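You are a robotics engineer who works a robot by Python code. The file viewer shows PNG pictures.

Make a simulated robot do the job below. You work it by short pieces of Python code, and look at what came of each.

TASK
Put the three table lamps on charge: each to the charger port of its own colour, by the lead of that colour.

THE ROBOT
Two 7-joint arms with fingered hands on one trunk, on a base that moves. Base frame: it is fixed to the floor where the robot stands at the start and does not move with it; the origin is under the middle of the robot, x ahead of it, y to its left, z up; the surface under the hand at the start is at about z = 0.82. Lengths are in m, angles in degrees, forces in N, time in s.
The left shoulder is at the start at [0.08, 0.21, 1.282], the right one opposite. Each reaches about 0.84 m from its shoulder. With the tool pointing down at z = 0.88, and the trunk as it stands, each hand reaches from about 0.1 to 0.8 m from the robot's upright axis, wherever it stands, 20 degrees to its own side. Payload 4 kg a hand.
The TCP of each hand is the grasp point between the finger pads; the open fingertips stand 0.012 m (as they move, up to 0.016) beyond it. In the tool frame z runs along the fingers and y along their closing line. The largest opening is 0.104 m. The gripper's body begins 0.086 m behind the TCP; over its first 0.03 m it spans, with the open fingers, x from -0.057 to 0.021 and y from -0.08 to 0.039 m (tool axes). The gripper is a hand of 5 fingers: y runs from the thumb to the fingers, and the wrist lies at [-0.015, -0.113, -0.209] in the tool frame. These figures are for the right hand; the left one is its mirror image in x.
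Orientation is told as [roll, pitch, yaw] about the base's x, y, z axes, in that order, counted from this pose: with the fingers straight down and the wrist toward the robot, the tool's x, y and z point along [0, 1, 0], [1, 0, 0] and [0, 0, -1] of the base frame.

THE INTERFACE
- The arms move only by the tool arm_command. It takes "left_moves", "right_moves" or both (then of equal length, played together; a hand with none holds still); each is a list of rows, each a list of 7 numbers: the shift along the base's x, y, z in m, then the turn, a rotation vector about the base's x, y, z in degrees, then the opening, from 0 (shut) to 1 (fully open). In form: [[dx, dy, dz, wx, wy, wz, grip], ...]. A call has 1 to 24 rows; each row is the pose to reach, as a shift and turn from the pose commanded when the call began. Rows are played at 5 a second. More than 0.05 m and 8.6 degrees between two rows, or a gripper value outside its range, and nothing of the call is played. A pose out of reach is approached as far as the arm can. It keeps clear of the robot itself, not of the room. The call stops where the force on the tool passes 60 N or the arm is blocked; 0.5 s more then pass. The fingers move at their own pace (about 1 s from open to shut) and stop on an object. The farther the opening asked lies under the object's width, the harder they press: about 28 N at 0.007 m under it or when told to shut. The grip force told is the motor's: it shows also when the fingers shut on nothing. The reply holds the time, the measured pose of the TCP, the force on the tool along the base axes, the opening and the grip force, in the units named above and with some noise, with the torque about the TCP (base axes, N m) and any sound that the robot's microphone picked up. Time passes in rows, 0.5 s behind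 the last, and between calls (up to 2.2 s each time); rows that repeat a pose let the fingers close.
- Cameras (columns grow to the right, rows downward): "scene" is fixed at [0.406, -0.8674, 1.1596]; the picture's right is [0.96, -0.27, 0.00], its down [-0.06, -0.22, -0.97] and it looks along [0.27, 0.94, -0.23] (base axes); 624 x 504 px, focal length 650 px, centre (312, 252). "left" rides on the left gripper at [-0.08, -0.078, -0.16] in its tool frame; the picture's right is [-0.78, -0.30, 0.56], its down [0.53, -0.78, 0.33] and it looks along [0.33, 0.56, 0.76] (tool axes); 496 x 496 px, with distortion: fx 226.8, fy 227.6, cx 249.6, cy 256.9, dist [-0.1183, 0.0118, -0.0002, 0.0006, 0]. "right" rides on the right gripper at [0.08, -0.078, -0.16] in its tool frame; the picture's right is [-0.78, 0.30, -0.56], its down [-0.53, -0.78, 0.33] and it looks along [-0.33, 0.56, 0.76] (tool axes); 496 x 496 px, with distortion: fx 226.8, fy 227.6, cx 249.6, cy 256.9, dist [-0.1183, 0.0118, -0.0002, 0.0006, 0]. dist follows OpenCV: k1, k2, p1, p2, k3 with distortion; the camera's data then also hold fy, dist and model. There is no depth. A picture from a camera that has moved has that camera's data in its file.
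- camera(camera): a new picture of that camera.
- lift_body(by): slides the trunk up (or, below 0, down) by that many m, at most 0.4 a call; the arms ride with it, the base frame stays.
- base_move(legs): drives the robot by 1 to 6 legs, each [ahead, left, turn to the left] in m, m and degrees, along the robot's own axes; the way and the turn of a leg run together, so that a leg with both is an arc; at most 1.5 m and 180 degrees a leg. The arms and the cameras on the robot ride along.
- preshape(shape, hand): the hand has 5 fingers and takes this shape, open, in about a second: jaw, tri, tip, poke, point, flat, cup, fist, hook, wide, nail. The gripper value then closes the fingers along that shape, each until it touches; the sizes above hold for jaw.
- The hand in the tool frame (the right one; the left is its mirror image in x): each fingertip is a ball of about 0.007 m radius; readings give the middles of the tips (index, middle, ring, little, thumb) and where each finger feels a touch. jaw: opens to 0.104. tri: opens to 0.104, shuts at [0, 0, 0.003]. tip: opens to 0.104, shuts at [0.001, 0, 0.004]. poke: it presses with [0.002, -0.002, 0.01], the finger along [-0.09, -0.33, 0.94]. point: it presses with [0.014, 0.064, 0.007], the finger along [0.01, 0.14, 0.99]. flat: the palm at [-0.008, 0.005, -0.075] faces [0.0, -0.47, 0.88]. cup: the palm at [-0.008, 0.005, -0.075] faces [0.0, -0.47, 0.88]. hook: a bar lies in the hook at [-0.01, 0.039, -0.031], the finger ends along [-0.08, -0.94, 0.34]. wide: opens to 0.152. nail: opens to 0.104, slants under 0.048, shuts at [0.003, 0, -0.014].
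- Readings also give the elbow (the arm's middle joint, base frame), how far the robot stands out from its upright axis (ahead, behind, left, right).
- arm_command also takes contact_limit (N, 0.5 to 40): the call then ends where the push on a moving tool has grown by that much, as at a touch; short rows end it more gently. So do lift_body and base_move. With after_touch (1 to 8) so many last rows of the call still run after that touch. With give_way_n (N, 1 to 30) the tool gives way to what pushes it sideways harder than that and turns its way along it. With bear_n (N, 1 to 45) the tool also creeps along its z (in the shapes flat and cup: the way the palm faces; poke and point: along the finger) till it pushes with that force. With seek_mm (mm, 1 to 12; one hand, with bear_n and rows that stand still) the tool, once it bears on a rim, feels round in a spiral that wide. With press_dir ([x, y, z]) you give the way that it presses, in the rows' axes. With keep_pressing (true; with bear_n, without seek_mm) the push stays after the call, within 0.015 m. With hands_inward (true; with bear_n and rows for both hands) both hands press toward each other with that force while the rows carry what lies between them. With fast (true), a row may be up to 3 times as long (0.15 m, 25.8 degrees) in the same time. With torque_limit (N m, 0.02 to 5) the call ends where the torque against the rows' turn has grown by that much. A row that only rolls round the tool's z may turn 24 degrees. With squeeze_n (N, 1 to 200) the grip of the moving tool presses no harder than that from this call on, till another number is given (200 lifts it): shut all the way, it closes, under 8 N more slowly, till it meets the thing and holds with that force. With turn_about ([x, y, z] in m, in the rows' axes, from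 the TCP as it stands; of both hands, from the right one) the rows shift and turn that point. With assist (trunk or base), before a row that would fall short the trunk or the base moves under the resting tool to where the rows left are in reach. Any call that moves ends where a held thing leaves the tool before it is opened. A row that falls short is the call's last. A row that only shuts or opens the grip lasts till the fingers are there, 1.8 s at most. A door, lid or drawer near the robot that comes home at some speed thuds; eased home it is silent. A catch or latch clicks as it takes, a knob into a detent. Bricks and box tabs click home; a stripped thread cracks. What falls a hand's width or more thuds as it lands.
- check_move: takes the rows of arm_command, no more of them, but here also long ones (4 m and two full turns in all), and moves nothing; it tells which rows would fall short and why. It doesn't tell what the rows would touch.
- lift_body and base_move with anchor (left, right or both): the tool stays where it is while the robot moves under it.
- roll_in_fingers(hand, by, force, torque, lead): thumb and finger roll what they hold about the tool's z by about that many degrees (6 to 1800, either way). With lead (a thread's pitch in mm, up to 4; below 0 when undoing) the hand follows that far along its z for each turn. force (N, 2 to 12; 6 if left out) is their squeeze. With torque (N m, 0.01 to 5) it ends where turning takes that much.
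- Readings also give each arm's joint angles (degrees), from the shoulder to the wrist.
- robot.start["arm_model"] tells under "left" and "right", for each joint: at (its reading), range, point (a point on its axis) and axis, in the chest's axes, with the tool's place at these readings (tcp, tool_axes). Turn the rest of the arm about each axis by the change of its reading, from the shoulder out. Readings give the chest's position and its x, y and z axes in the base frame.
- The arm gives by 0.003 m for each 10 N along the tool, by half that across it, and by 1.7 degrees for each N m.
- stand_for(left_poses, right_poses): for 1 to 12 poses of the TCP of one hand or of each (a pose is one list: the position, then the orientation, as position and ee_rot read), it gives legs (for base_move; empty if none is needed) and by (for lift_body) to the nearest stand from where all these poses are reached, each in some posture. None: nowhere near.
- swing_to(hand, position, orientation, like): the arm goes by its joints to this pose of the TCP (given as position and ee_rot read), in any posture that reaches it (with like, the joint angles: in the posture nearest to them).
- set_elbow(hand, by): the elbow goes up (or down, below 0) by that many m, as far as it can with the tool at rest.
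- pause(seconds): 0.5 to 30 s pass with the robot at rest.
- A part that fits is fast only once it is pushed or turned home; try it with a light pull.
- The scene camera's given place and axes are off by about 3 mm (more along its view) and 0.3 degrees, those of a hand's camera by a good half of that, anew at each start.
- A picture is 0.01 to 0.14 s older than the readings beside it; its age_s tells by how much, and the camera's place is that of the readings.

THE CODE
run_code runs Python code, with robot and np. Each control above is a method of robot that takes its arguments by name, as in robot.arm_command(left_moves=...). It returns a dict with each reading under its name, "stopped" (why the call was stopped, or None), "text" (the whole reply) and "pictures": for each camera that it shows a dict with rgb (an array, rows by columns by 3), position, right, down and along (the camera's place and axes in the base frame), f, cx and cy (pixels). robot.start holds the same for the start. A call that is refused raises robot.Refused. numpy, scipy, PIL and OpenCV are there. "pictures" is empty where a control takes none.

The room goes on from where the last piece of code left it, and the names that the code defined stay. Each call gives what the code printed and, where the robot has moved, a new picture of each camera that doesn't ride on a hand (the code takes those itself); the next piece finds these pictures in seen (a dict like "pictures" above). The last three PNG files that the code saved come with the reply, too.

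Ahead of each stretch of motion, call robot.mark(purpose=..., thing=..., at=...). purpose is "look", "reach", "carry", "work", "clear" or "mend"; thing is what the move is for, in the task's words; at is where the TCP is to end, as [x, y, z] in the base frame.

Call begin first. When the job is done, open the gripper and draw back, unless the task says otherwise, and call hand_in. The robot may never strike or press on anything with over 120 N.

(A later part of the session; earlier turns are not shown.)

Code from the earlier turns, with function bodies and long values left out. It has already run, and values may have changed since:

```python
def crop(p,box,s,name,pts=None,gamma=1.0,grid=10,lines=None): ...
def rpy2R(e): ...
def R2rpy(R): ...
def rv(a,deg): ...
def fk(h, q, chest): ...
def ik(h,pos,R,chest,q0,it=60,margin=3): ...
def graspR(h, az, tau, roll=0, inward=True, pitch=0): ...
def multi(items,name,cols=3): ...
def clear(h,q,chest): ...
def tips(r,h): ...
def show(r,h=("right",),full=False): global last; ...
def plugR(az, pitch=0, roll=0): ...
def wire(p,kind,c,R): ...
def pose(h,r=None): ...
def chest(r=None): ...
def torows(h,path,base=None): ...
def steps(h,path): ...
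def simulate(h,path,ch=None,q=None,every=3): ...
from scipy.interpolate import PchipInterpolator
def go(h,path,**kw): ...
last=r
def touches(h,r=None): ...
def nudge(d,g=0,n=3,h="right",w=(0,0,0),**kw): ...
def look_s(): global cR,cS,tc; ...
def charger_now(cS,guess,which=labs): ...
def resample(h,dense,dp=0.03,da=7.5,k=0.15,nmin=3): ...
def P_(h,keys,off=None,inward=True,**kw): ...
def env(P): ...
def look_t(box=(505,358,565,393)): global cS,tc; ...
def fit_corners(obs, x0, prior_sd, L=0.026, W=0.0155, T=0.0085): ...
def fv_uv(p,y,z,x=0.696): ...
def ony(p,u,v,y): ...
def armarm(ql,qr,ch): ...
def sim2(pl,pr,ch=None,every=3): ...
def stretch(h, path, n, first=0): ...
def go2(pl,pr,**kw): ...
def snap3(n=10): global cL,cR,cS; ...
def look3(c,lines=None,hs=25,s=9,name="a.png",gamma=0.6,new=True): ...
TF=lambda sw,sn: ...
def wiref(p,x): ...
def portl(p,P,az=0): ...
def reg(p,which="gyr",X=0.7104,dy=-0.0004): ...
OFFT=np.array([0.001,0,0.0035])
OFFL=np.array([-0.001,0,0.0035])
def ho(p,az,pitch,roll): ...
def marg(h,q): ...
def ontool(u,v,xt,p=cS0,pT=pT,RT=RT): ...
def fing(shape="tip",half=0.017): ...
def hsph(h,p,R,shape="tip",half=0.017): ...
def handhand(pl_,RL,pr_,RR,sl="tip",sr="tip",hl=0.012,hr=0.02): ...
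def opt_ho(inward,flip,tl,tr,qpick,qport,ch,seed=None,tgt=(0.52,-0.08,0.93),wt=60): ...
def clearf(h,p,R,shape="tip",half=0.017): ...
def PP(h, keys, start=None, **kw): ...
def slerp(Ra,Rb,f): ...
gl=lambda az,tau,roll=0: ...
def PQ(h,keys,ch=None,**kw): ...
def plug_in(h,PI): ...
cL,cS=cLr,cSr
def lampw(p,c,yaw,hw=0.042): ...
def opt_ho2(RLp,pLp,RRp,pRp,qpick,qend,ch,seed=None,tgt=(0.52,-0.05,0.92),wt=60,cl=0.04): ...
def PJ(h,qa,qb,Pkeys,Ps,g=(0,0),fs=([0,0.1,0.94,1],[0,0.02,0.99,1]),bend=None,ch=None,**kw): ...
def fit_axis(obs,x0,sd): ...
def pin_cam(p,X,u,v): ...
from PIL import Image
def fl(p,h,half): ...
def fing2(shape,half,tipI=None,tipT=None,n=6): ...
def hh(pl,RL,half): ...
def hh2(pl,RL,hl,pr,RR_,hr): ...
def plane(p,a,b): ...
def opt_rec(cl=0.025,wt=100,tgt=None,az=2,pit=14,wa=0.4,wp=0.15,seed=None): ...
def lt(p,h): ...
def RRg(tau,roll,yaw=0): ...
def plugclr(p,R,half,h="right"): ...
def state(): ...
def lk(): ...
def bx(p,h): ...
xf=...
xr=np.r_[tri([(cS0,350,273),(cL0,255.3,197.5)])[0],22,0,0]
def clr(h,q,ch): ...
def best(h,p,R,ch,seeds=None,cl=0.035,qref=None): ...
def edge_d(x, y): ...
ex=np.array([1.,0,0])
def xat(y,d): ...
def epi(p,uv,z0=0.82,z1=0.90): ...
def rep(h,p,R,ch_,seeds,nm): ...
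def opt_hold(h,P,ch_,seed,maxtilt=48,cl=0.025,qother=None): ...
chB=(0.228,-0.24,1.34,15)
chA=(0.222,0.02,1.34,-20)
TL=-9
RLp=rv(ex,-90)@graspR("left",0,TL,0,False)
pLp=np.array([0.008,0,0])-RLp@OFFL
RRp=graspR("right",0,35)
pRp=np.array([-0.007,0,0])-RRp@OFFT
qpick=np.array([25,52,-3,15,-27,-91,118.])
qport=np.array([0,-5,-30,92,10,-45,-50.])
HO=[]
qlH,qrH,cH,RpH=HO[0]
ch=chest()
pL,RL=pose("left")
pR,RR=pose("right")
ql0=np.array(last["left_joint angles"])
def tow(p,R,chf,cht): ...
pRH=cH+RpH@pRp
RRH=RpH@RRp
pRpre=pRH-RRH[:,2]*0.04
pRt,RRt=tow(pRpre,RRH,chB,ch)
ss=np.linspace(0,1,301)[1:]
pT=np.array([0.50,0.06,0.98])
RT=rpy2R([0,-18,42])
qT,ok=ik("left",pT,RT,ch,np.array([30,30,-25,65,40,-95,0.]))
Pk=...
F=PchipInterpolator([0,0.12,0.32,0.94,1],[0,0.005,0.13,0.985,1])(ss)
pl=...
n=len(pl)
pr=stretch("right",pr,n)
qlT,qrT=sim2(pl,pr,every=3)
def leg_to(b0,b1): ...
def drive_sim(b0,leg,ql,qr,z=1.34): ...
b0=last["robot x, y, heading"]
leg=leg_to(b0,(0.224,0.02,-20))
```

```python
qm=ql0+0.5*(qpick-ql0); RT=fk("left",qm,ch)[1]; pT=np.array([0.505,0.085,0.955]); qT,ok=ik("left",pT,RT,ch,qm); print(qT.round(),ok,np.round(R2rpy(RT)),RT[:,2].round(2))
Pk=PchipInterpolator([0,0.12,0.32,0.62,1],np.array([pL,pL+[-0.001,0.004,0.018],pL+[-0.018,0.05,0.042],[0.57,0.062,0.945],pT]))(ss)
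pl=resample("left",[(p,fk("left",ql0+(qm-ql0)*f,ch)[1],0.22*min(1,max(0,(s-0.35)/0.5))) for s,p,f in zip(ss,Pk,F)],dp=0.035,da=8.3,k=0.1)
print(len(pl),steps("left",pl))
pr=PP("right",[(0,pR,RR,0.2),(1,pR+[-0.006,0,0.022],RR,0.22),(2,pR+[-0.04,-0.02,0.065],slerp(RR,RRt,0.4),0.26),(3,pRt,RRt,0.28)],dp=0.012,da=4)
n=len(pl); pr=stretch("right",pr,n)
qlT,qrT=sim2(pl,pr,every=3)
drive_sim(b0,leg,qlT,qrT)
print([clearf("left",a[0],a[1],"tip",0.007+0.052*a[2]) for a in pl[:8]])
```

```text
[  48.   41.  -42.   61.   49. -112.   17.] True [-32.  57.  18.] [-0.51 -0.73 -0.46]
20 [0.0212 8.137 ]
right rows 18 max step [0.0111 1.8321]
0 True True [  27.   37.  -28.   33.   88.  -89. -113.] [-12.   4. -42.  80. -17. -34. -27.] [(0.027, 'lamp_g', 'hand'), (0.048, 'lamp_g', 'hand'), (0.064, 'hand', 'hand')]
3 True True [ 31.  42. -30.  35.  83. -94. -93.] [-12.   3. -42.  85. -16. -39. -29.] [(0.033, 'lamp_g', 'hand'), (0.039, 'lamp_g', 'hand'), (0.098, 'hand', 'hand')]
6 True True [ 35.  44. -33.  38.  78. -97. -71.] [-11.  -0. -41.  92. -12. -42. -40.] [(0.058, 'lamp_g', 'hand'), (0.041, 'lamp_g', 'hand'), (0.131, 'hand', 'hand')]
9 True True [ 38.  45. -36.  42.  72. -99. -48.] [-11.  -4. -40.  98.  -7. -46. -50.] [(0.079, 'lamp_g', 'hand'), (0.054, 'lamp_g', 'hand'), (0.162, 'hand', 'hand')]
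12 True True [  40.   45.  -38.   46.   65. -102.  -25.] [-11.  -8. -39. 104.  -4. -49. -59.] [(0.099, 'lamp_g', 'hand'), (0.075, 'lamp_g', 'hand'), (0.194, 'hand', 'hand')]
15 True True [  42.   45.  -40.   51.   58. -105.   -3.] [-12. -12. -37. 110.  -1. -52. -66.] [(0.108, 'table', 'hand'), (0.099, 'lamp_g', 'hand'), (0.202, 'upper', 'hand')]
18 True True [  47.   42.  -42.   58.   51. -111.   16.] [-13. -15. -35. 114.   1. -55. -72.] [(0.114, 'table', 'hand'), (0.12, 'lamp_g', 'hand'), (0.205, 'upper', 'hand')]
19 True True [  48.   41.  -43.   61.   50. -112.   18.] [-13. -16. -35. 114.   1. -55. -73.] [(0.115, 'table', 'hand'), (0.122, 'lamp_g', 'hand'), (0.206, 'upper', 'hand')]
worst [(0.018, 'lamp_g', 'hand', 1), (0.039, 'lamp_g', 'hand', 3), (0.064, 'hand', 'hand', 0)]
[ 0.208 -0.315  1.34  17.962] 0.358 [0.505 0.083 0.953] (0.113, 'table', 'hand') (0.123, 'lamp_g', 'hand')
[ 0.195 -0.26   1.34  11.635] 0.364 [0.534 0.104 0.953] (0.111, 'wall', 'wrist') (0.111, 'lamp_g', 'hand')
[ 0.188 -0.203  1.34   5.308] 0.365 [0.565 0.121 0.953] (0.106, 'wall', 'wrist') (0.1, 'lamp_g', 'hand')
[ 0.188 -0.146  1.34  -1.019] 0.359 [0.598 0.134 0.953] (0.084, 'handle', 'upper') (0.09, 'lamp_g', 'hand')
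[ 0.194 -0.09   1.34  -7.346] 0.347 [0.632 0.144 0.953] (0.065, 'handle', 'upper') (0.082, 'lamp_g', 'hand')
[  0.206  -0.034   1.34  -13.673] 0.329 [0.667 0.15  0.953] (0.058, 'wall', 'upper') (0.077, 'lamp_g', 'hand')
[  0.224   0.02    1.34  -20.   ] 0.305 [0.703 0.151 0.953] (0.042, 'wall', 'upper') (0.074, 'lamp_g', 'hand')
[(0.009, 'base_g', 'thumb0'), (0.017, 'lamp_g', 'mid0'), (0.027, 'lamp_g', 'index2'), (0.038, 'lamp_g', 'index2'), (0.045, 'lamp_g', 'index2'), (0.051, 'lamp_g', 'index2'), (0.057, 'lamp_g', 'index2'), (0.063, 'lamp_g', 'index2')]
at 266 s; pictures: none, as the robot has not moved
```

```python
def Rzy(z,yaw):
    z=np.array(z,float); z/=np.linalg.norm(z); R0_=rpy2R([0,0,yaw]); ax_=np.cross(R0_[:,2],z); n_=np.linalg.norm(ax_)
    return R0_ if n_<1e-9 else rv(ax_/n_,np.degrees(np.arctan2(n_,R0_[:,2]@z)))@R0_
def zyaw(R):
    z=R[:,2]; ax_=np.cross(z,[0,0,-1.]); n_=np.linalg.norm(ax_); R0_=R if n_<1e-9 else rv(ax_/n_,np.degrees(np.arctan2(n_,-z[2])))@R
    return z.copy(),np.degrees(np.arctan2(R0_[1,1],R0_[0,1]))
def PZ(h,keys,**kw):
    # keys: (s,p,z,yaw,grip)
    s=[k[0] for k in keys]; V=PchipInterpolator(s,np.array([np.r_[k[1],k[2],k[3],k[4]] for k in keys]))(np.linspace(0,s[-1],401)[1:])
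    path=resample(h,[(v[:3],Rzy(v[3:6],v[6]),v[7]) for v in V],**kw); print(h,"rows",len(path),steps(h,path)); return path
z0,y0=zyaw(RL); print(z0,y0)
pl=PZ("left",[(0,pL,z0,y0,0),(0.12,pL+[-0.001,0.004,0.018],z0,y0+1,0),(0.32,pL+[-0.018,0.05,0.042],z0,y0+14,0),(0.62,[0.57,0.065,0.945],[-0.05,-0.5,-0.86],y0+55,0.1),(1,[0.51,0.09,0.96],[-0.12,-0.35,-0.93],35,0.22)],dp=0.035,da=8.3,k=0.1)
n=len(pl)
pr=PP("right",[(0,pR,RR,0.2),(1,pR+[-0.006,0,0.022],RR,0.22),(2,pR+[-0.04,-0.02,0.065],slerp(RR,RRt,0.4),0.26),(3,pRt,RRt,0.28)],dp=0.012,da=4)
pr=stretch("right",pr,n)
qlT,qrT=sim2(pl,pr,every=3)
drive_sim(b0,leg,qlT,qrT)
print([clearf("left",a[0],a[1],"tip",0.007+0.052*a[2]) for a in pl[:8]])
```

```text
[ 0.2158 -0.5237 -0.8241] -67.6
left rows 18 [0.0233 7.5099]
right rows 18 max step [0.0111 1.8321]
0 True True [  27.   36.  -28.   34.   88.  -88. -112.] [-12.   4. -42.  80. -17. -34. -27.] [(0.027, 'lamp_g', 'hand'), (0.048, 'lamp_g', 'hand'), (0.064, 'hand', 'hand')]
3 True True [ 38.  32. -27.  47.  84. -89. -94.] [-12.   3. -42.  86. -16. -39. -30.] [(0.038, 'lamp_g', 'hand'), (0.039, 'lamp_g', 'hand'), (0.096, 'hand', 'hand')]
6 True True [ 45.  28. -27.  60.  75. -89. -69.] [-11.  -1. -41.  94. -10. -43. -43.] [(0.068, 'lamp_g', 'hand'), (0.043, 'lamp_g', 'hand'), (0.132, 'hand', 'hand')]
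9 True True [ 50.  25. -29.  72.  63. -90. -44.] [-11.  -5. -40. 100.  -6. -47. -53.] [(0.093, 'lamp_g', 'hand'), (0.06, 'lamp_g', 'hand'), (0.165, 'hand', 'hand')]
12 True True [ 54.  20. -30.  87.  47. -91. -22.] [-11. -10. -38. 107.  -2. -51. -63.] [(0.118, 'lamp_g', 'hand'), (0.087, 'lamp_g', 'hand'), (0.169, 'fore', 'hand')]
15 True True [ 55.  15. -32.  99.  28. -94.  -3.] [-13. -14. -36. 113.   0. -54. -70.] [(0.139, 'lamp_g', 'hand'), (0.113, 'lamp_g', 'hand'), (0.151, 'fore', 'hand')]
17 True True [ 54.  12. -33. 104.  19. -94.   5.] [-13. -16. -35. 114.   1. -55. -73.] [(0.13, 'lamp_g', 'hand'), (0.122, 'lamp_g', 'hand'), (0.143, 'fore', 'hand')]
worst [(0.019, 'lamp_g', 'hand', 1), (0.039, 'lamp_g', 'hand', 2), (0.064, 'hand', 'hand', 0)]
[ 0.208 -0.315  1.34  17.962] 0.358 [0.51  0.088 0.958] (0.128, 'lamp_g', 'hand') (0.123, 'lamp_g', 'hand')
[ 0.195 -0.26   1.34  11.635] 0.364 [0.539 0.108 0.958] (0.128, 'lamp_g', 'hand') (0.111, 'lamp_g', 'hand')
[ 0.188 -0.203  1.34   5.308] 0.365 [0.571 0.124 0.958] (0.131, 'lamp_g', 'hand') (0.1, 'lamp_g', 'hand')
[ 0.188 -0.146  1.34  -1.019] 0.359 [0.605 0.137 0.958] (0.129, 'lamp_r', 'hand') (0.09, 'lamp_g', 'hand')
[ 0.194 -0.09   1.34  -7.346] 0.347 [0.639 0.146 0.958] (0.104, 'lamp_r', 'hand') (0.082, 'lamp_g', 'hand')
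[  0.206  -0.034   1.34  -13.673] 0.329 [0.674 0.151 0.958] (0.079, 'handle', 'upper') (0.077, 'lamp_g', 'hand')
[  0.224   0.02    1.34  -20.   ] 0.305 [0.71  0.152 0.958] (0.048, 'handle', 'upper') (0.074, 'lamp_g', 'hand')
[(0.01, 'base_g', 'thumb0'), (0.019, 'lamp_g', 'mid0'), (0.03, 'lamp_g', 'index2'), (0.041, 'lamp_g', 'index2'), (0.049, 'lamp_g', 'index2'), (0.057, 'lamp_g', 'index2'), (0.064, 'lamp_g', 'index2'), (0.072, 'lamp_g', 'index2')]
at 266 s; pictures: none, as the robot has not moved
```

```python
robot.mark(purpose="clear",thing="green lamp and its plug",at=[float(v) for v in pRt])
r=go2([(pL,RL,0)]+pl,[(pR,RR,0.2)]+pr)
ql=np.array(last["left_joint angles"]); qr=np.array(last["right_joint angles"])
show(last,(),True)
b0=last["robot x, y, heading"]; leg=leg_to(b0,(0.224,0.02,-20)); drive_sim(b0,leg,ql,qr,last["chest position"][2])
snap3(); crop(cS,(215,295,365,385),9,"s.png",gamma=0.7)
Image.fromarray(cL["rgb"]).resize((992,992),Image.LANCZOS).save("l.png")
```

```text
t 271.5 stopped: None
  left pos [0.5086, 0.0862, 0.9513] rot [-13.2, 17.7, 32.6] F [-0.6, 0.0, 0.7] T [0.01, -0.01, 0.02] w 0.0215 gf 0.1
   q [52.7, 10.0, -30.5, 104.1, 18.0, -93.4, 3.1] elbow [0.2207, -0.0519, 1.0438] tips [0.0003, 0.0182, 0.004] [-0.0002, -0.0186, 0.0025]
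  right pos [0.4631, -0.1486, 0.9525] rot [-39.2, 6.0, 118.8] F [0.0, -0.3, -0.2] T [-0.04, 0.02, -0.03] w 0.0288 gf 0.0
   q [-14.9, -15.8, -34.4, 114.3, 0.5, -54.7, -71.9] elbow [0.2738, -0.5535, 1.0599] tips [0.0003, 0.0214, 0.0032] [0.0002, -0.0214, 0.0031]
  > left joints allow a turn about the tool's z of: [190.0, -60.0]
  > right joints allow a turn about the tool's z of: [50.0, -160.0]
t 271.5 stopped: None
  > left joints allow a turn about the tool's z of: [190.0, -60.0]
  > right joints allow a turn about the tool's z of: [50.0, -160.0]
 base [0.208, -0.3154, 18.0] chest [0.2102, -0.3134, 1.3427] [-0.718, 0.122]
[ 0.208 -0.315  1.343 17.962] 0.358 [0.505 0.084 0.954] (0.127, 'lamp_g', 'hand') (0.126, 'lamp_g', 'hand')
[ 0.195 -0.26   1.343 11.635] 0.364 [0.535 0.104 0.954] (0.126, 'lamp_g', 'hand') (0.114, 'lamp_g', 'hand')
[ 0.188 -0.203  1.343  5.308] 0.365 [0.566 0.121 0.954] (0.128, 'lamp_g', 'hand') (0.103, 'lamp_g', 'hand')
[ 0.188 -0.146  1.343 -1.019] 0.359 [0.599 0.135 0.954] (0.132, 'lamp_r', 'hand') (0.093, 'lamp_g', 'hand')
[ 0.194 -0.09   1.343 -7.346] 0.347 [0.633 0.144 0.954] (0.107, 'lamp_r', 'hand') (0.085, 'lamp_g', 'hand')
[  0.206  -0.034   1.343 -13.673] 0.329 [0.669 0.15  0.954] (0.083, 'lamp_r', 'hand') (0.08, 'lamp_g', 'hand')
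[  0.224   0.02    1.343 -20.   ] 0.305 [0.704 0.152 0.954] (0.055, 'handle', 'upper') (0.077, 'lamp_g', 'hand')
at 272 s; pictures: scene, s.png, l.png
```

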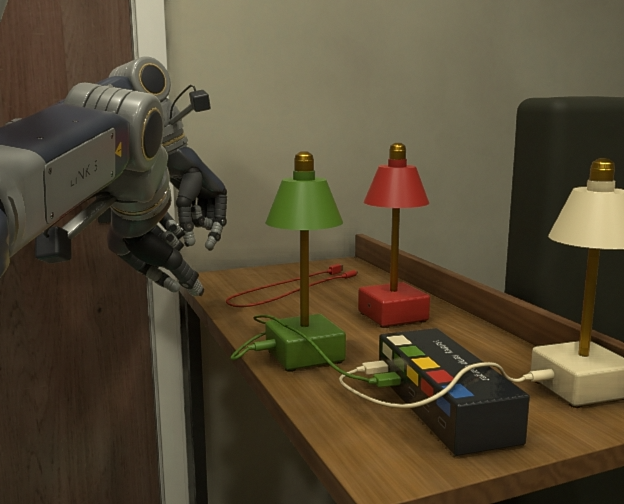

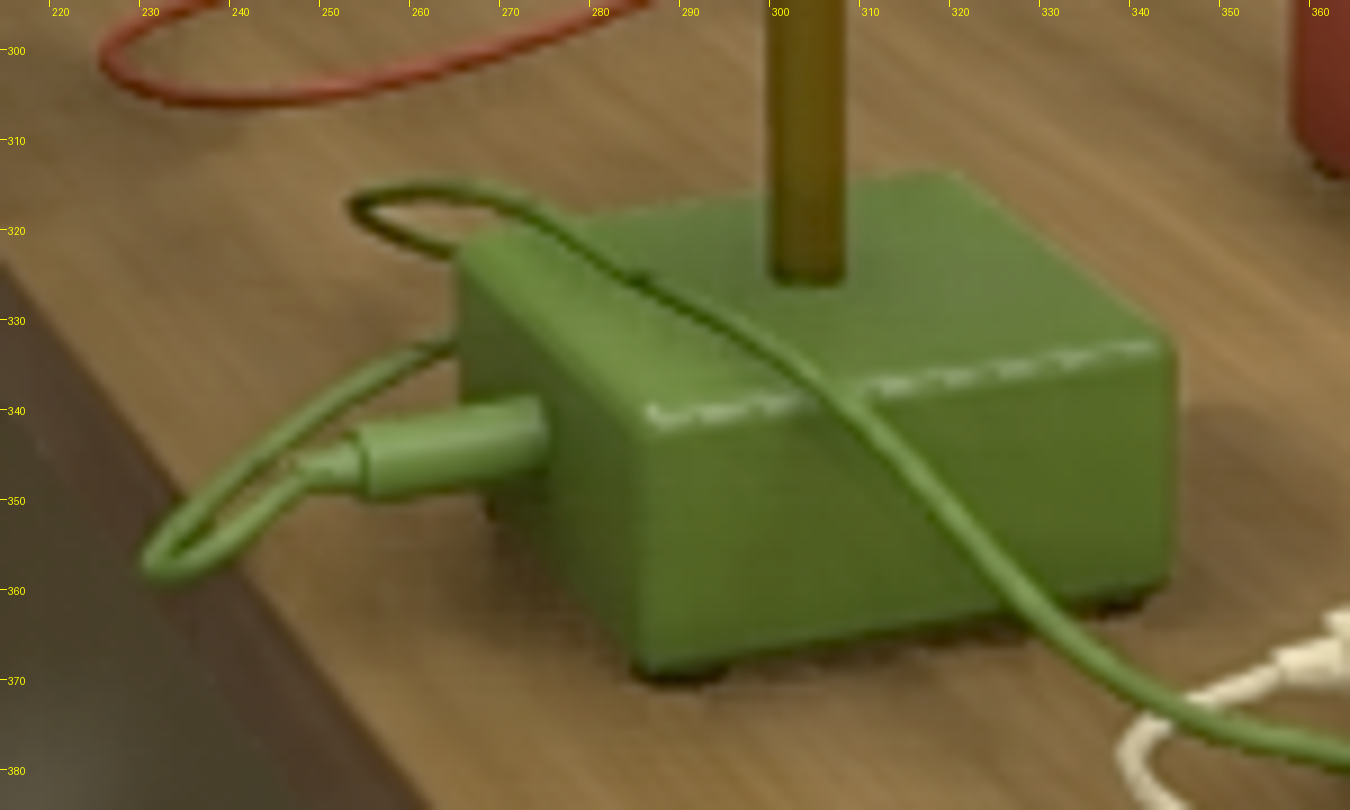

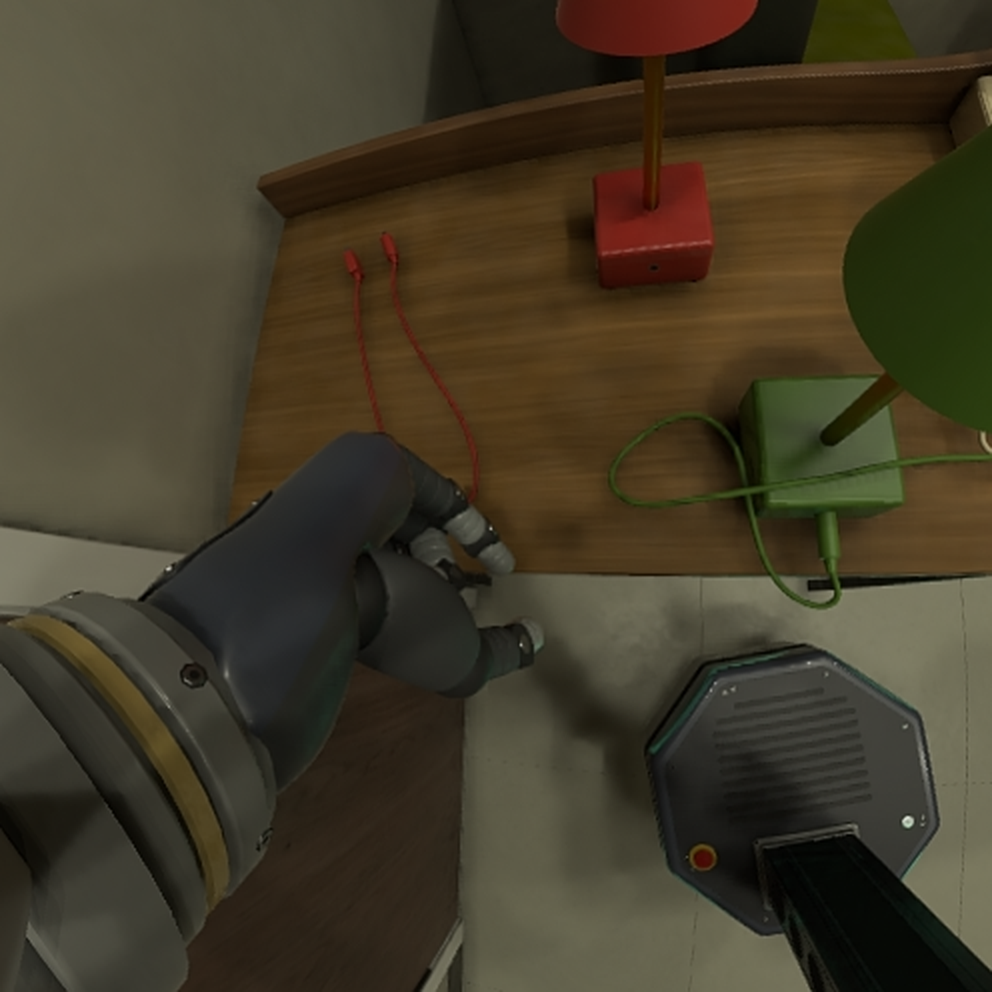

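```python
cLT=cL; cST=cS
robot.mark(purpose="reach",thing="red lead's flat plug",at=[0.804,0.319,0.834])
r=robot.base_move(legs=[leg]); show(r,("left","right"),True)
snap3(); Image.fromarray(cL["rgb"]).resize((992,992),Image.LANCZOS).save("l.png")
P=np.array([0.805,0.296,0.829])
multi([(p,bx(p,24),13,dict(gamma=0.7,lines=wiref(p,xf)+wire(p,"round",xr[:3],plugR(29)))) for p in (cLT,cL)],"a.png",2)
```

```text
t 274.4 stopped: None
  left pos [0.7097, 0.1431, 0.9523] rot [-13.4, 17.6, -5.8] F [-0.2, -0.3, 0.0] T [0.0, -0.02, -0.02] w 0.0215 gf 0.1
   q [52.7, 9.9, -30.5, 104.1, 18.1, -93.4, 3.0] elbow [0.3981, 0.2085, 1.0438] tips [0.0003, 0.0182, 0.004] [-0.0002, -0.0186, 0.0025]
  right pos [0.5267, -0.0136, 0.9528] rot [-39.2, 6.5, 80.5] F [-0.1, 0.1, -0.5] T [-0.01, -0.01, 0.01] w 0.0288 gf 0.0
   q [-15.0, -15.8, -34.7, 114.3, 0.0, -54.8, -71.6] elbow [0.1294, -0.2122, 1.0597] tips [0.0003, 0.0214, 0.0032] [0.0002, -0.0214, 0.0031]
 base [0.2279, 0.0176, -20.3] chest [0.2271, 0.0153, 1.3418] [-0.718, 0.122]
at 274 s; pictures: scene, l.png, a.png
```

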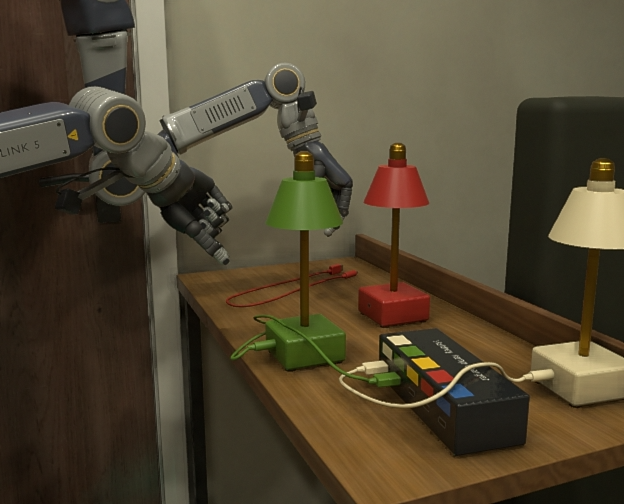

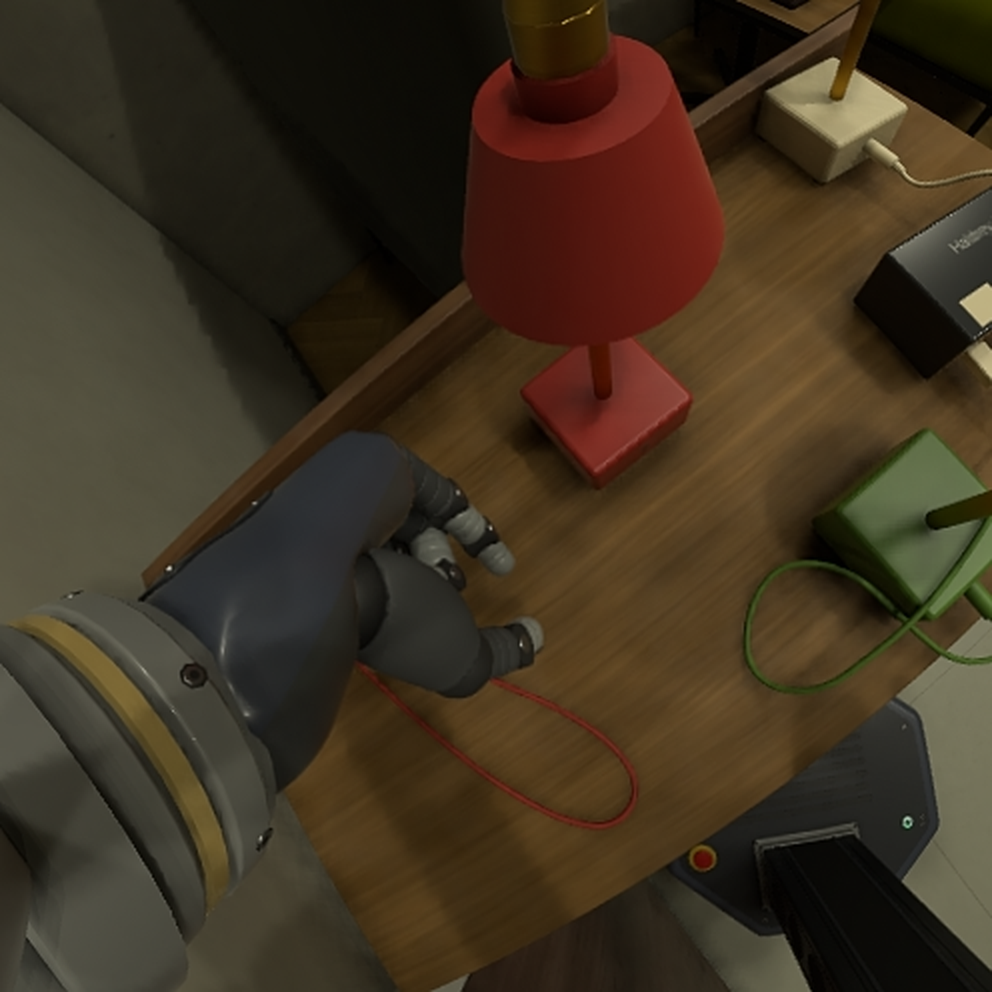

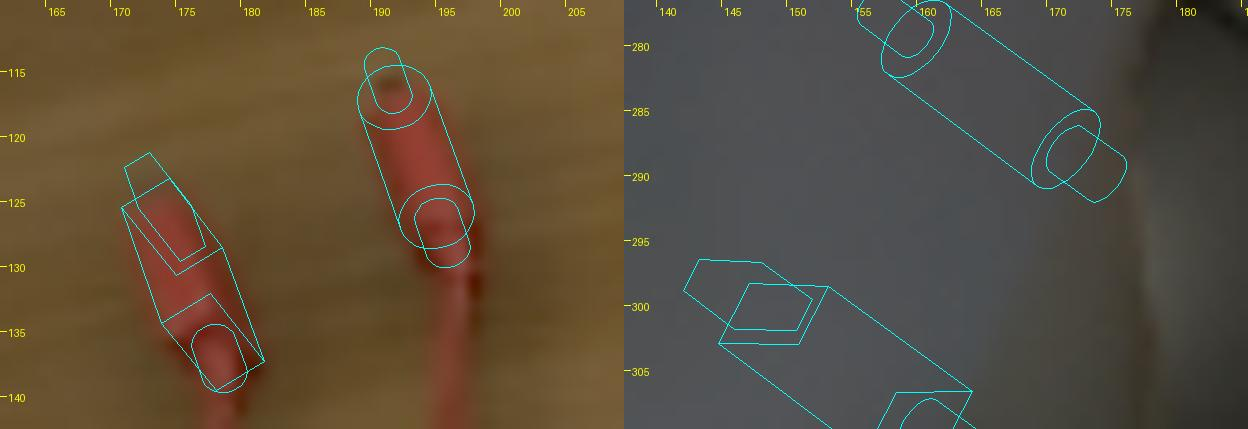

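```python
cLA=cL
ch=chest(); pL,RL=pose("left"); z0,y0=zyaw(RL)
AZF=30; aF=plugR(AZF)[:,0]; cF=np.array([0.7962,0.3153,0.8293])
TL=-10
RP=graspR("left",AZF,TL,0,False); pP=cF+aF*0.0075+[0,0,0.0015]-RP@OFFL; z1,y1=zyaw(RP); print(pP,z1,y1)
pre=pP+[0,0,0.028]
path=PZ("left",[(0,pL,z0,y0,0.2),(0.45,[0.752,0.235,0.935],[-0.2,-0.17,-0.95],y0+(y1-y0)*0.48,0.2),(0.85,pre+[-0.003,-0.006,0.018],z1,y1-9,0.2),(1,pre,z1,y1,0.2)],dp=0.035,da=8.3,k=0.1)
q=simulate("left",path,every=2)
print(robot.check_move(left_moves=torows("left",path+[(pP,RP,0.2)]))["text"])
```

```text
[0.8024 0.3189 0.8344] [-0.1504 -0.0868 -0.9848] 119.99999999999999
left rows 19 [0.0144 7.4636]
0 [0.712 0.148 0.952] True [ 52.  10. -31. 104.  16. -93.   6.] [0.4  0.21 1.04] (0.056, 'lamp_r', 'hand')
2 [0.72  0.169 0.951] True [ 51.  11. -31. 104.   8. -93.  17.] [0.4  0.21 1.04] (0.06, 'handle', 'upper')
4 [0.73  0.192 0.947] True [ 49.  13. -31. 102.  -0. -95.  30.] [0.41 0.22 1.05] (0.058, 'handle', 'upper')
6 [0.741 0.213 0.941] True [ 47.  16. -31.  98.  -7. -97.  43.] [0.43 0.22 1.05] (0.057, 'handle', 'upper')
8 [0.752 0.235 0.935] True [  44.   20.  -30.   91.  -12. -100.   57.] [0.45 0.23 1.05] (0.061, 'handle', 'upper')
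10 [0.764 0.257 0.926] True [  42.   24.  -29.   83.  -15. -104.   69.] [0.47 0.23 1.06] (0.072, 'handle', 'upper')
12 [0.777 0.277 0.913] True [  38.   30.  -26.   72.  -17. -105.   82.] [0.5  0.24 1.07] (0.09, 'wall', 'hand')
14 [0.79  0.298 0.898] True [  35.   36.  -23.   58.  -17. -106.   95.] [0.53 0.23 1.09] (0.077, 'wall', 'hand')
16 [0.8   0.313 0.879] True [  32.   43.  -20.   40.  -16. -104.  108.] [0.56 0.23 1.11] (0.062, 'wall', 'hand')
18 [0.802 0.319 0.862] True [  30.   49.  -17.   26.  -15. -100.  116.] [0.58 0.23 1.13] (0.058, 'wall', 'hand')
worst (0.056, 'lamp_r', 'hand', 0)
every row is in reach
left fingertips at the last pose, as now bent (base frame): [[0.792, 0.334, 0.83], [0.803, 0.316, 0.882], [0.793, 0.306, 0.894], [0.785, 0.3, 0.902], [0.811, 0.302, 0.831]]
at 274 s; pictures: scene
```

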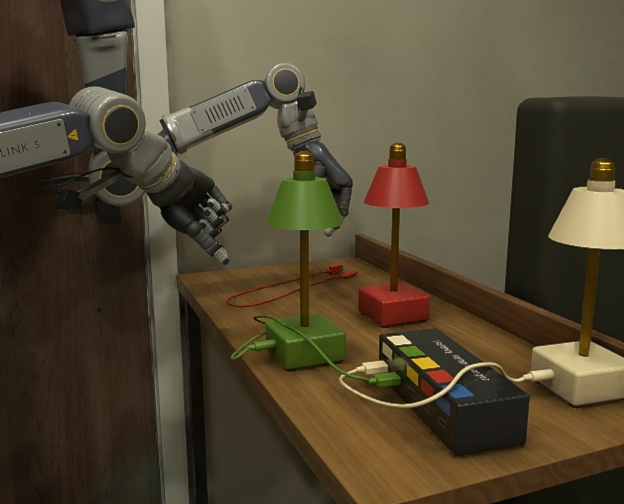

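```python
r=go("left",path)
xf2=np.r_[cF,AZF,0,90]
look3(cF,lines=lambda p: wiref(p,xf2)+lt(p,"left"),hs=30,s=10)
```

```text
t 278.6 stopped: None
  left pos [0.8023, 0.32, 0.8616] rot [10.2, -0.2, 119.7] F [0.4, -0.2, -0.6] T [0.02, 0.0, 0.0] w 0.0203 gf 0.0
   q [29.9, 48.6, -16.0, 27.2, -16.2, -100.9, 115.3] elbow [0.5804, 0.2258, 1.1316] tips [0.0, 0.0159, 0.0043] [0.0, -0.0187, 0.0028]
  > left joints allow a turn about the tool's z of: [200.0, -10.0]
at 279 s; pictures: scene, a.png
```

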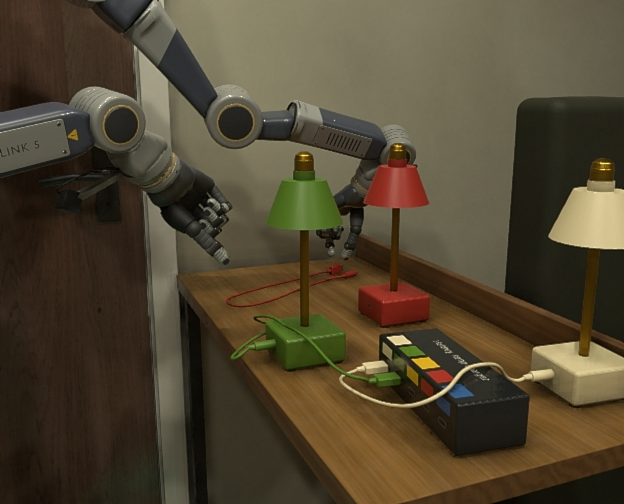

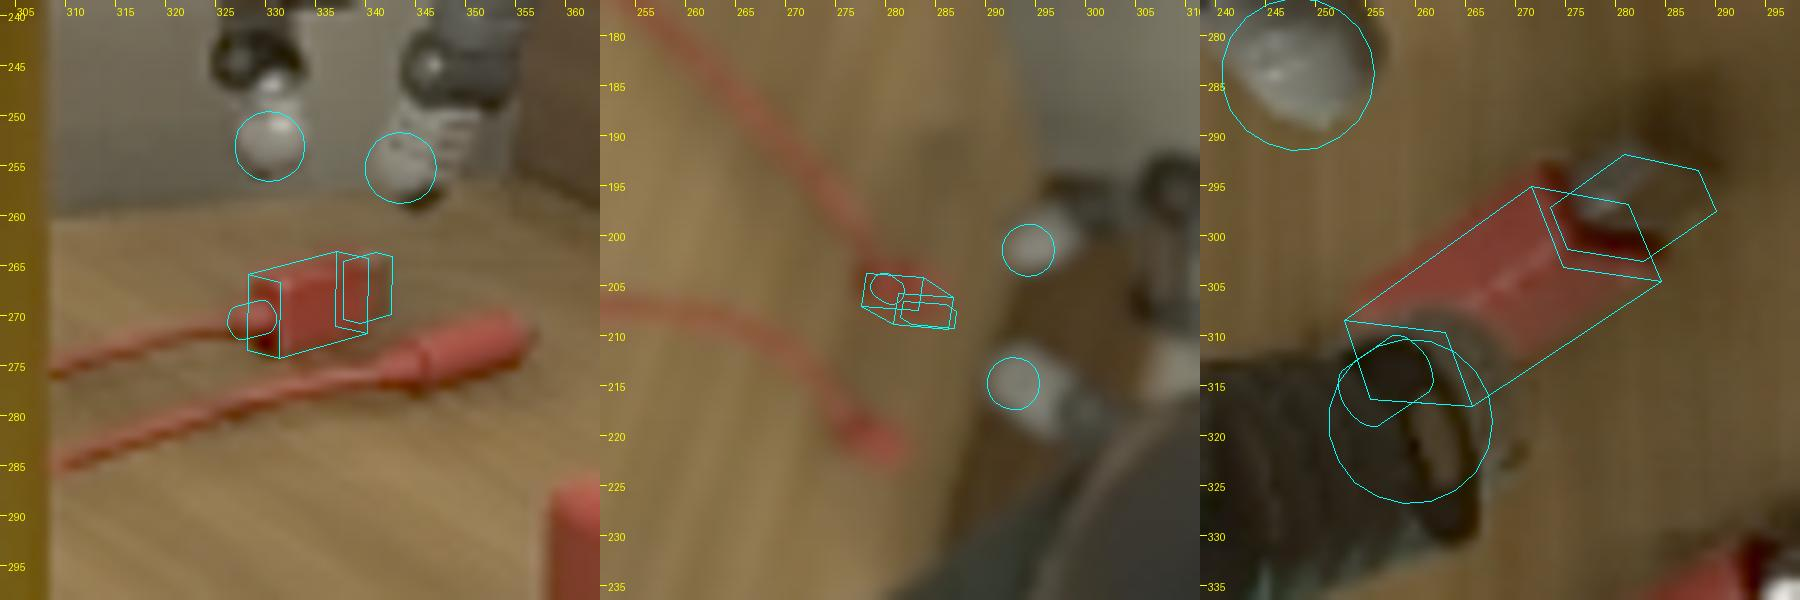

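```python
lF=plugR(AZF)[:,1]; cF=cF+lF*0.0021+aF*0.0005
pP=cF+aF*0.0073+[0,0,0.0015]-RP@OFFL; pL,RL=pose("left")
path=[(pL+(pP-pL)*np.array([min(1,2*s),min(1,2*s),s]),RP,0.2) for s in (0.22,0.48,0.72,0.9,1.0)]
r=go("left",path,contact_limit=3)
xf2=np.r_[cF,AZF,0,90]
print(((tips(last,"left")[[0,4]]-cF)@plugR(AZF)).round(4))
look3(cF,lines=lambda p: wiref(p,xf2)+lt(p,"left"),hs=30,s=10)
```

```text
t 280.1 stopped: None
  left pos [0.8005, 0.3195, 0.8337] rot [9.9, 0.1, 120.1] F [0.5, 0.0, 0.3] T [-0.04, -0.01, 0.0] w 0.0203 gf 0.1
   q [28.8, 49.9, -15.3, 19.4, -15.7, -94.7, 118.0] elbow [0.5871, 0.2205, 1.1355] tips [0.0, 0.0159, 0.0043] [0.0, -0.0187, 0.0028]
  > left joints allow a turn about the tool's z of: [190.0, 0.0]
[[ 0.0046  0.0153  0.0001]
 [ 0.0049 -0.0193  0.0017]]
at 280 s; pictures: scene, a.png
```

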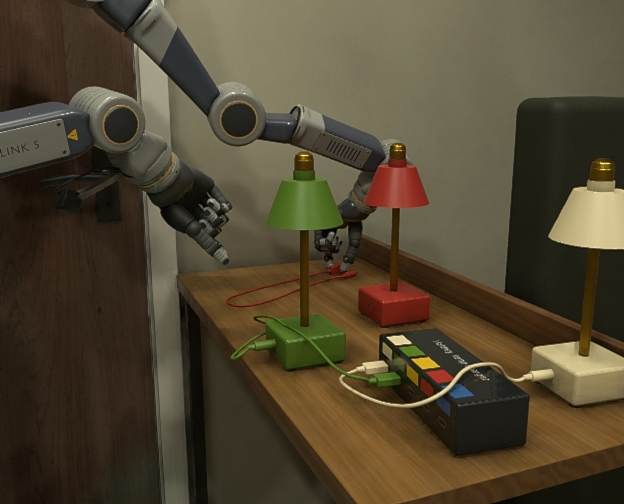

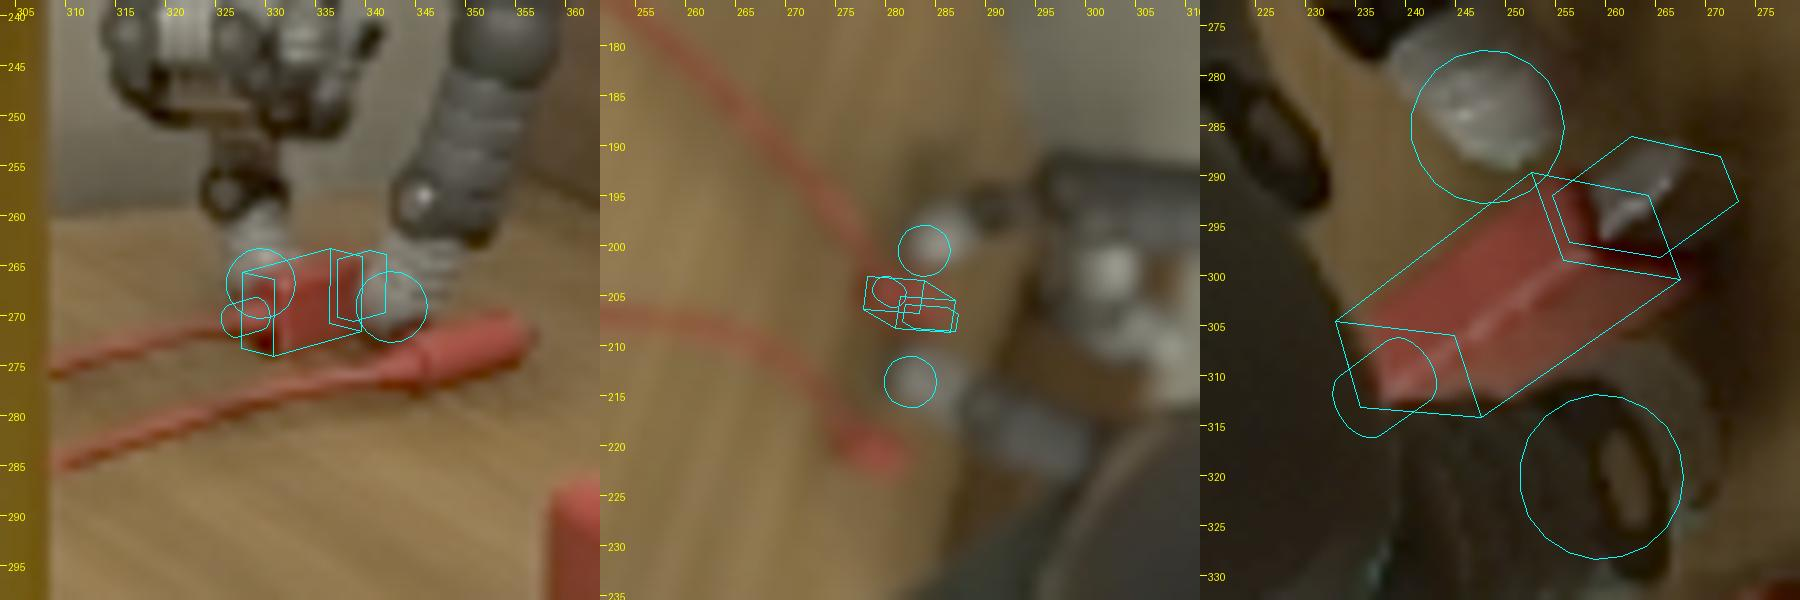

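```python
d=aF*3.3+lF*0.5+np.array([0,0,0.5])
rows=[[*(d/1000),0,0,0,0.2]]+[[*(d/1000),0,0,0,0]]*2
r=robot.arm_command(left_moves=[[float(v) for v in x] for x in rows],squeeze_n=8); show(r,("left",))
print(((tips(last,"left")[[0,4]]-cF)@plugR(AZF)).round(4),((touches("left")-cF)@plugR(AZF)).round(4))
look3(cF,lines=lambda p: wiref(p,xf2),hs=30,s=10)
```

```text
t 281.7 stopped: None
  left pos [0.8042, 0.3223, 0.8349] rot [9.9, 0.1, 120.1] F [0.2, -0.2, -0.9] T [0.01, 0.03, 0.03] w 0.0061 gf 7.8
   q [28.7, 50.9, -15.2, 17.8, -15.7, -94.0, 117.9] elbow [0.5894, 0.2212, 1.1391] tips [-0.0009, 0.0094, 0.0045] [0.0002, -0.0109, 0.0024]
  > left_touch: [[-0.0008, 0.005, 0.0046], -, -, -, [0.0008, -0.0052, 0.0024]]
  > left joints allow a turn about the tool's z of: [190.0, 0.0]
[[ 0.01    0.0094  0.001 ]
 [ 0.0093 -0.0109  0.0033]] [[ 0.0099  0.005   0.0009]
 [ 0.0087 -0.0052  0.0034]]
at 282 s; pictures: scene, a.png
```

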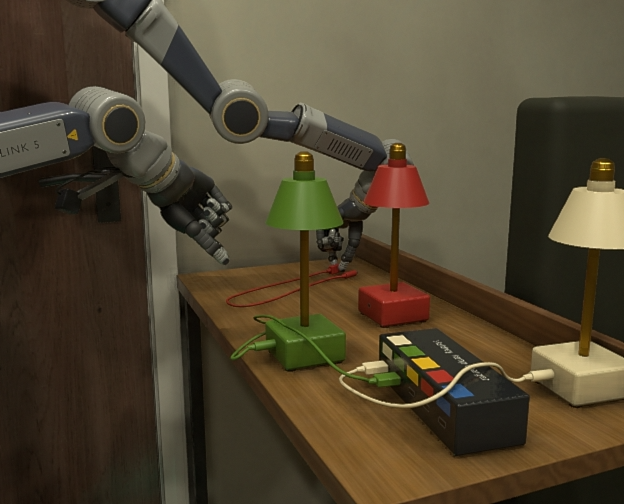

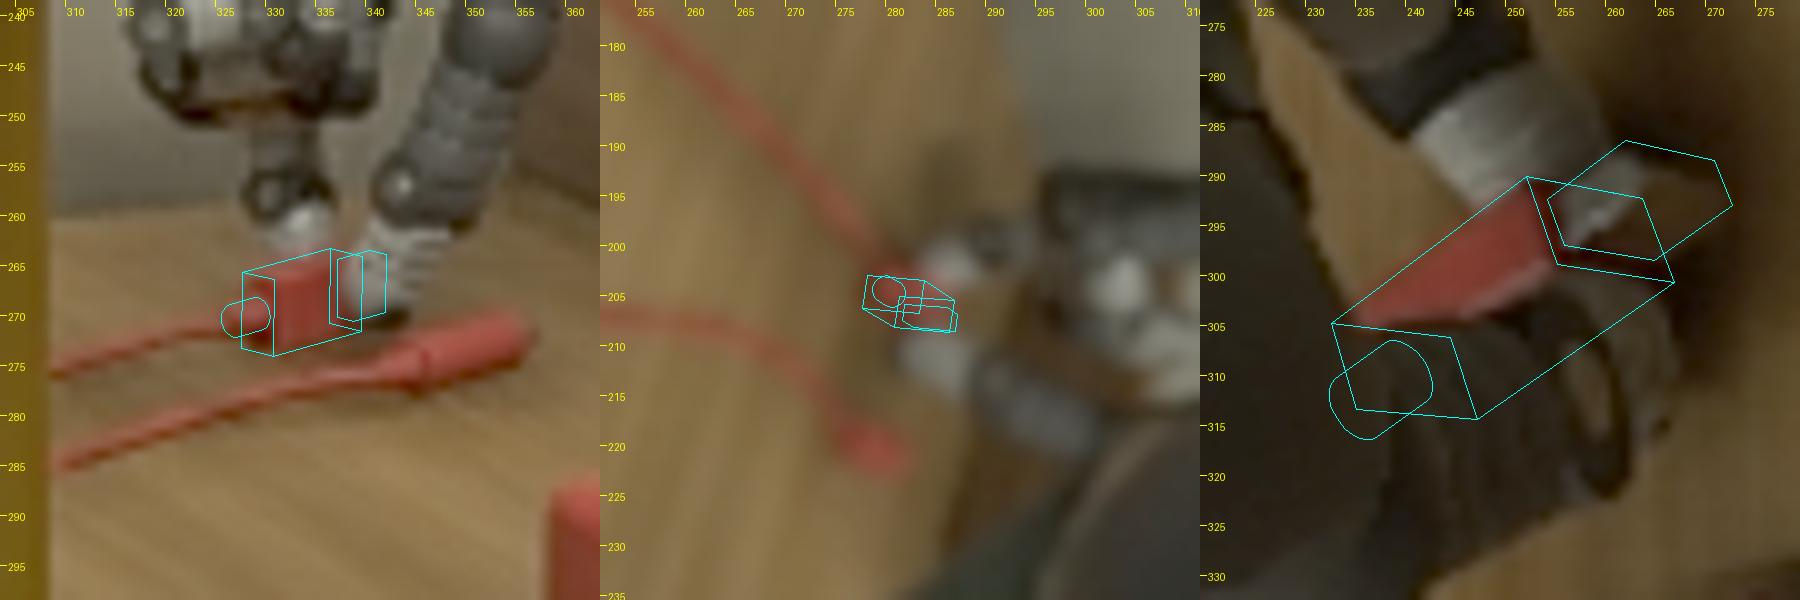

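```python
ch=chest(); pL,RL=pose("left"); pR,RR=pose("right"); ql0=np.array(last["left_joint angles"])
RpF=plugR(AZF,0,90); cF2=cF+aF*0.0003
PLUG_L=(RL.T@(cF2-pL),RL.T@RpF); print(PLUG_L[0].round(4),(RpF.T@RL).round(2),RLp.round(2))
cHA,RpHA=tow(cH,RpH,chB,ch)
RLe=RpHA@PLUG_L[1].T; pLe=cHA-RLe@PLUG_L[0]; qe,ok=ik("left",pLe,RLe,ch,qlH); print(pLe.round(3),qe.round(),ok,zyaw(RLe))
z0,y0=zyaw(RL); z1,y1=zyaw(RLe)
ss=np.linspace(0,1,301)[1:]
Pk=PchipInterpolator([0,0.07,0.2,0.42,0.6,0.8,1],np.array([pL,pL+[-0.003,-0.001,0.02],[0.755,0.30,0.895],[0.625,0.25,0.935],[0.55,0.175,0.94],[0.567,0.07,0.925],pLe]))(ss)
F=PchipInterpolator([0,0.07,0.2,0.42,0.6,0.8,1],[0,0,0.03,0.16,0.38,0.76,1])(ss)
path=resample("left",[(p,slerp(RL,RLe,f),0) for p,f in zip(Pk,F)],dp=0.034,da=8.3,k=0.1); print(len(path),steps("left",path))
qlT,qrT=sim2(path,None,every=2)
print([handhand(a[0],a[1],pR,RR,hl=0.010,hr=0.0215)[0] for a in path[-10:]])
b0=last["robot x, y, heading"]; leg=leg_to(b0,chB[:2]+(chB[3],)); drive_sim(b0,leg,qlT,qrT)
print(robot.check_move(left_moves=torows("left",path))["text"])
```

```text
[0.0085 0.0001 0.0072] [[-0.99 -0.   -0.17]
 [ 0.17 -0.   -0.99]
 [ 0.   -1.    0.  ]] [[-0.99  0.   -0.16]
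 [ 0.16  0.   -0.99]
 [ 0.   -1.   -0.  ]]
[ 0.572 -0.02   0.921] [ 21.  -6.   2.  85.  56. -99.  65.] True (array([-0.3327, -0.9377,  0.1002]), np.float64(65.03338974015266))
24 [0.0323 6.94  ]
0 True True [ 29.  51. -15.  20. -16. -96. 117.] [-15. -16. -35. 114.  -0. -55. -72.] [(0.055, 'wall', 'hand'), (0.071, 'lamp_g', 'hand'), (0.168, 'upper', 'hand')]
2 True True [  33.   40.  -16.   47.  -17. -110.  112.] [-15. -16. -35. 114.  -0. -55. -72.] [(0.064, 'wall', 'hand'), (0.071, 'lamp_g', 'hand'), (0.148, 'upper', 'hand')]
4 True True [   5.   30.   32.   71.  -46. -112.   91.] [-15. -16. -35. 114.  -0. -55. -72.] [(0.075, 'wall', 'hand'), (0.071, 'lamp_g', 'hand'), (0.056, 'upper', 'hand')]
6 True True [ -19.   27.   61.   89.  -53. -112.   78.] [-15. -16. -35. 114.  -0. -55. -72.] [(0.083, 'wall', 'hand'), (0.071, 'lamp_g', 'hand'), (0.017, 'upper', 'hand')]
8 True True [ -39.   28.   84.  103.  -52. -112.   69.] [-15. -16. -35. 114.  -0. -55. -72.] [(0.098, 'wall', 'hand'), (0.071, 'lamp_g', 'hand'), (-0.011, 'upper', 'hand')]
10 True True [ -54.   31.  104.  113.  -47. -112.   60.] [-15. -16. -35. 114.  -0. -55. -72.] [(0.119, 'wall', 'hand'), (0.071, 'lamp_g', 'hand'), (-0.018, 'upper', 'hand')]
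12 True True [ -58.   36.  114.  117.  -41. -112.   50.] [-15. -16. -35. 114.  -0. -55. -72.] [(0.129, 'table', 'hand'), (0.071, 'lamp_g', 'hand'), (-0.038, 'upper', 'hand')]
14 True True [ -52.   41.  117.  114.  -37. -112.   39.] [-15. -16. -35. 114.  -0. -55. -72.] [(0.112, 'table', 'hand'), (0.071, 'lamp_g', 'hand'), (-0.056, 'upper', 'hand')]
16 True True [ -45.   46.  120.  109.  -35. -112.   28.] [-15. -16. -35. 114.  -0. -55. -72.] [(0.093, 'table', 'hand'), (0.071, 'lamp_g', 'hand'), (-0.046, 'upper', 'hand')]
18 True True [ -39.   50.  124.  101.  -35. -112.   18.] [-15. -16. -35. 114.  -0. -55. -72.] [(0.075, 'table', 'hand'), (0.071, 'lamp_g', 'hand'), (-0.02, 'upper', 'hand')]
20 True True [ -36.   52.  128.   94.  -34. -112.   11.] [-15. -16. -35. 114.  -0. -55. -72.] [(0.061, 'table', 'hand'), (0.071, 'lamp_g', 'hand'), (-0.001, 'upper', 'hand')]
22 True True [ -35.   53.  131.   86.  -33. -112.    8.] [-15. -16. -35. 114.  -0. -55. -72.] [(0.052, 'table', 'hand'), (0.071, 'lamp_g', 'hand'), (0.005, 'upper', 'hand')]
23 True True [ -35.   53.  132.   85.  -32. -112.    8.] [-15. -16. -35. 114.  -0. -55. -72.] [(0.051, 'table', 'hand'), (0.071, 'lamp_g', 'hand'), (0.005, 'upper', 'hand')]
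worst [(0.051, 'table', 'hand', 23), (0.071, 'lamp_g', 'hand', 0), (-0.056, 'upper', 'hand', 14)]
[0.0949, 0.0831, 0.0715, 0.0592, 0.0469, 0.0357, 0.0273, 0.0261, 0.0279, 0.029]
[  0.228   0.017   1.34  -20.265] 0.301 [ 0.572 -0.017  0.918] (0.048, 'table', 'hand') (0.072, 'lamp_g', 'hand')
[  0.217  -0.025   1.34  -14.387] 0.317 [ 0.563 -0.024  0.918] (0.048, 'table', 'hand') (0.075, 'lamp_g', 'hand')
[ 0.21  -0.068  1.34  -8.51 ] 0.328 [ 0.554 -0.032  0.918] (0.048, 'table', 'hand') (0.077, 'lamp_g', 'hand')
[ 0.208 -0.111  1.34  -2.632] 0.335 [ 0.546 -0.04   0.918] (0.047, 'base_g', 'hand') (0.08, 'lamp_g', 'hand')
[ 0.21  -0.155  1.34   3.245] 0.338 [ 0.54  -0.049  0.918] (0.046, 'base_g', 'hand') (0.083, 'lamp_g', 'hand')
[ 0.217 -0.198  1.34   9.123] 0.336 [ 0.534 -0.059  0.918] (0.048, 'base_g', 'hand') (0.087, 'lamp_g', 'hand')
[ 0.228 -0.24   1.34  15.   ] 0.33 [ 0.529 -0.069  0.918] (0.051, 'base_g', 'hand') (0.09, 'lamp_g', 'hand')
every row is in reach
left fingertips at the last pose, as now bent (base frame): [[0.572, -0.025, 0.913], [0.582, 0.033, 0.918], [0.568, 0.046, 0.919], [0.56, 0.055, 0.918], [0.57, -0.022, 0.933]]
at 282 s; pictures: scene
```

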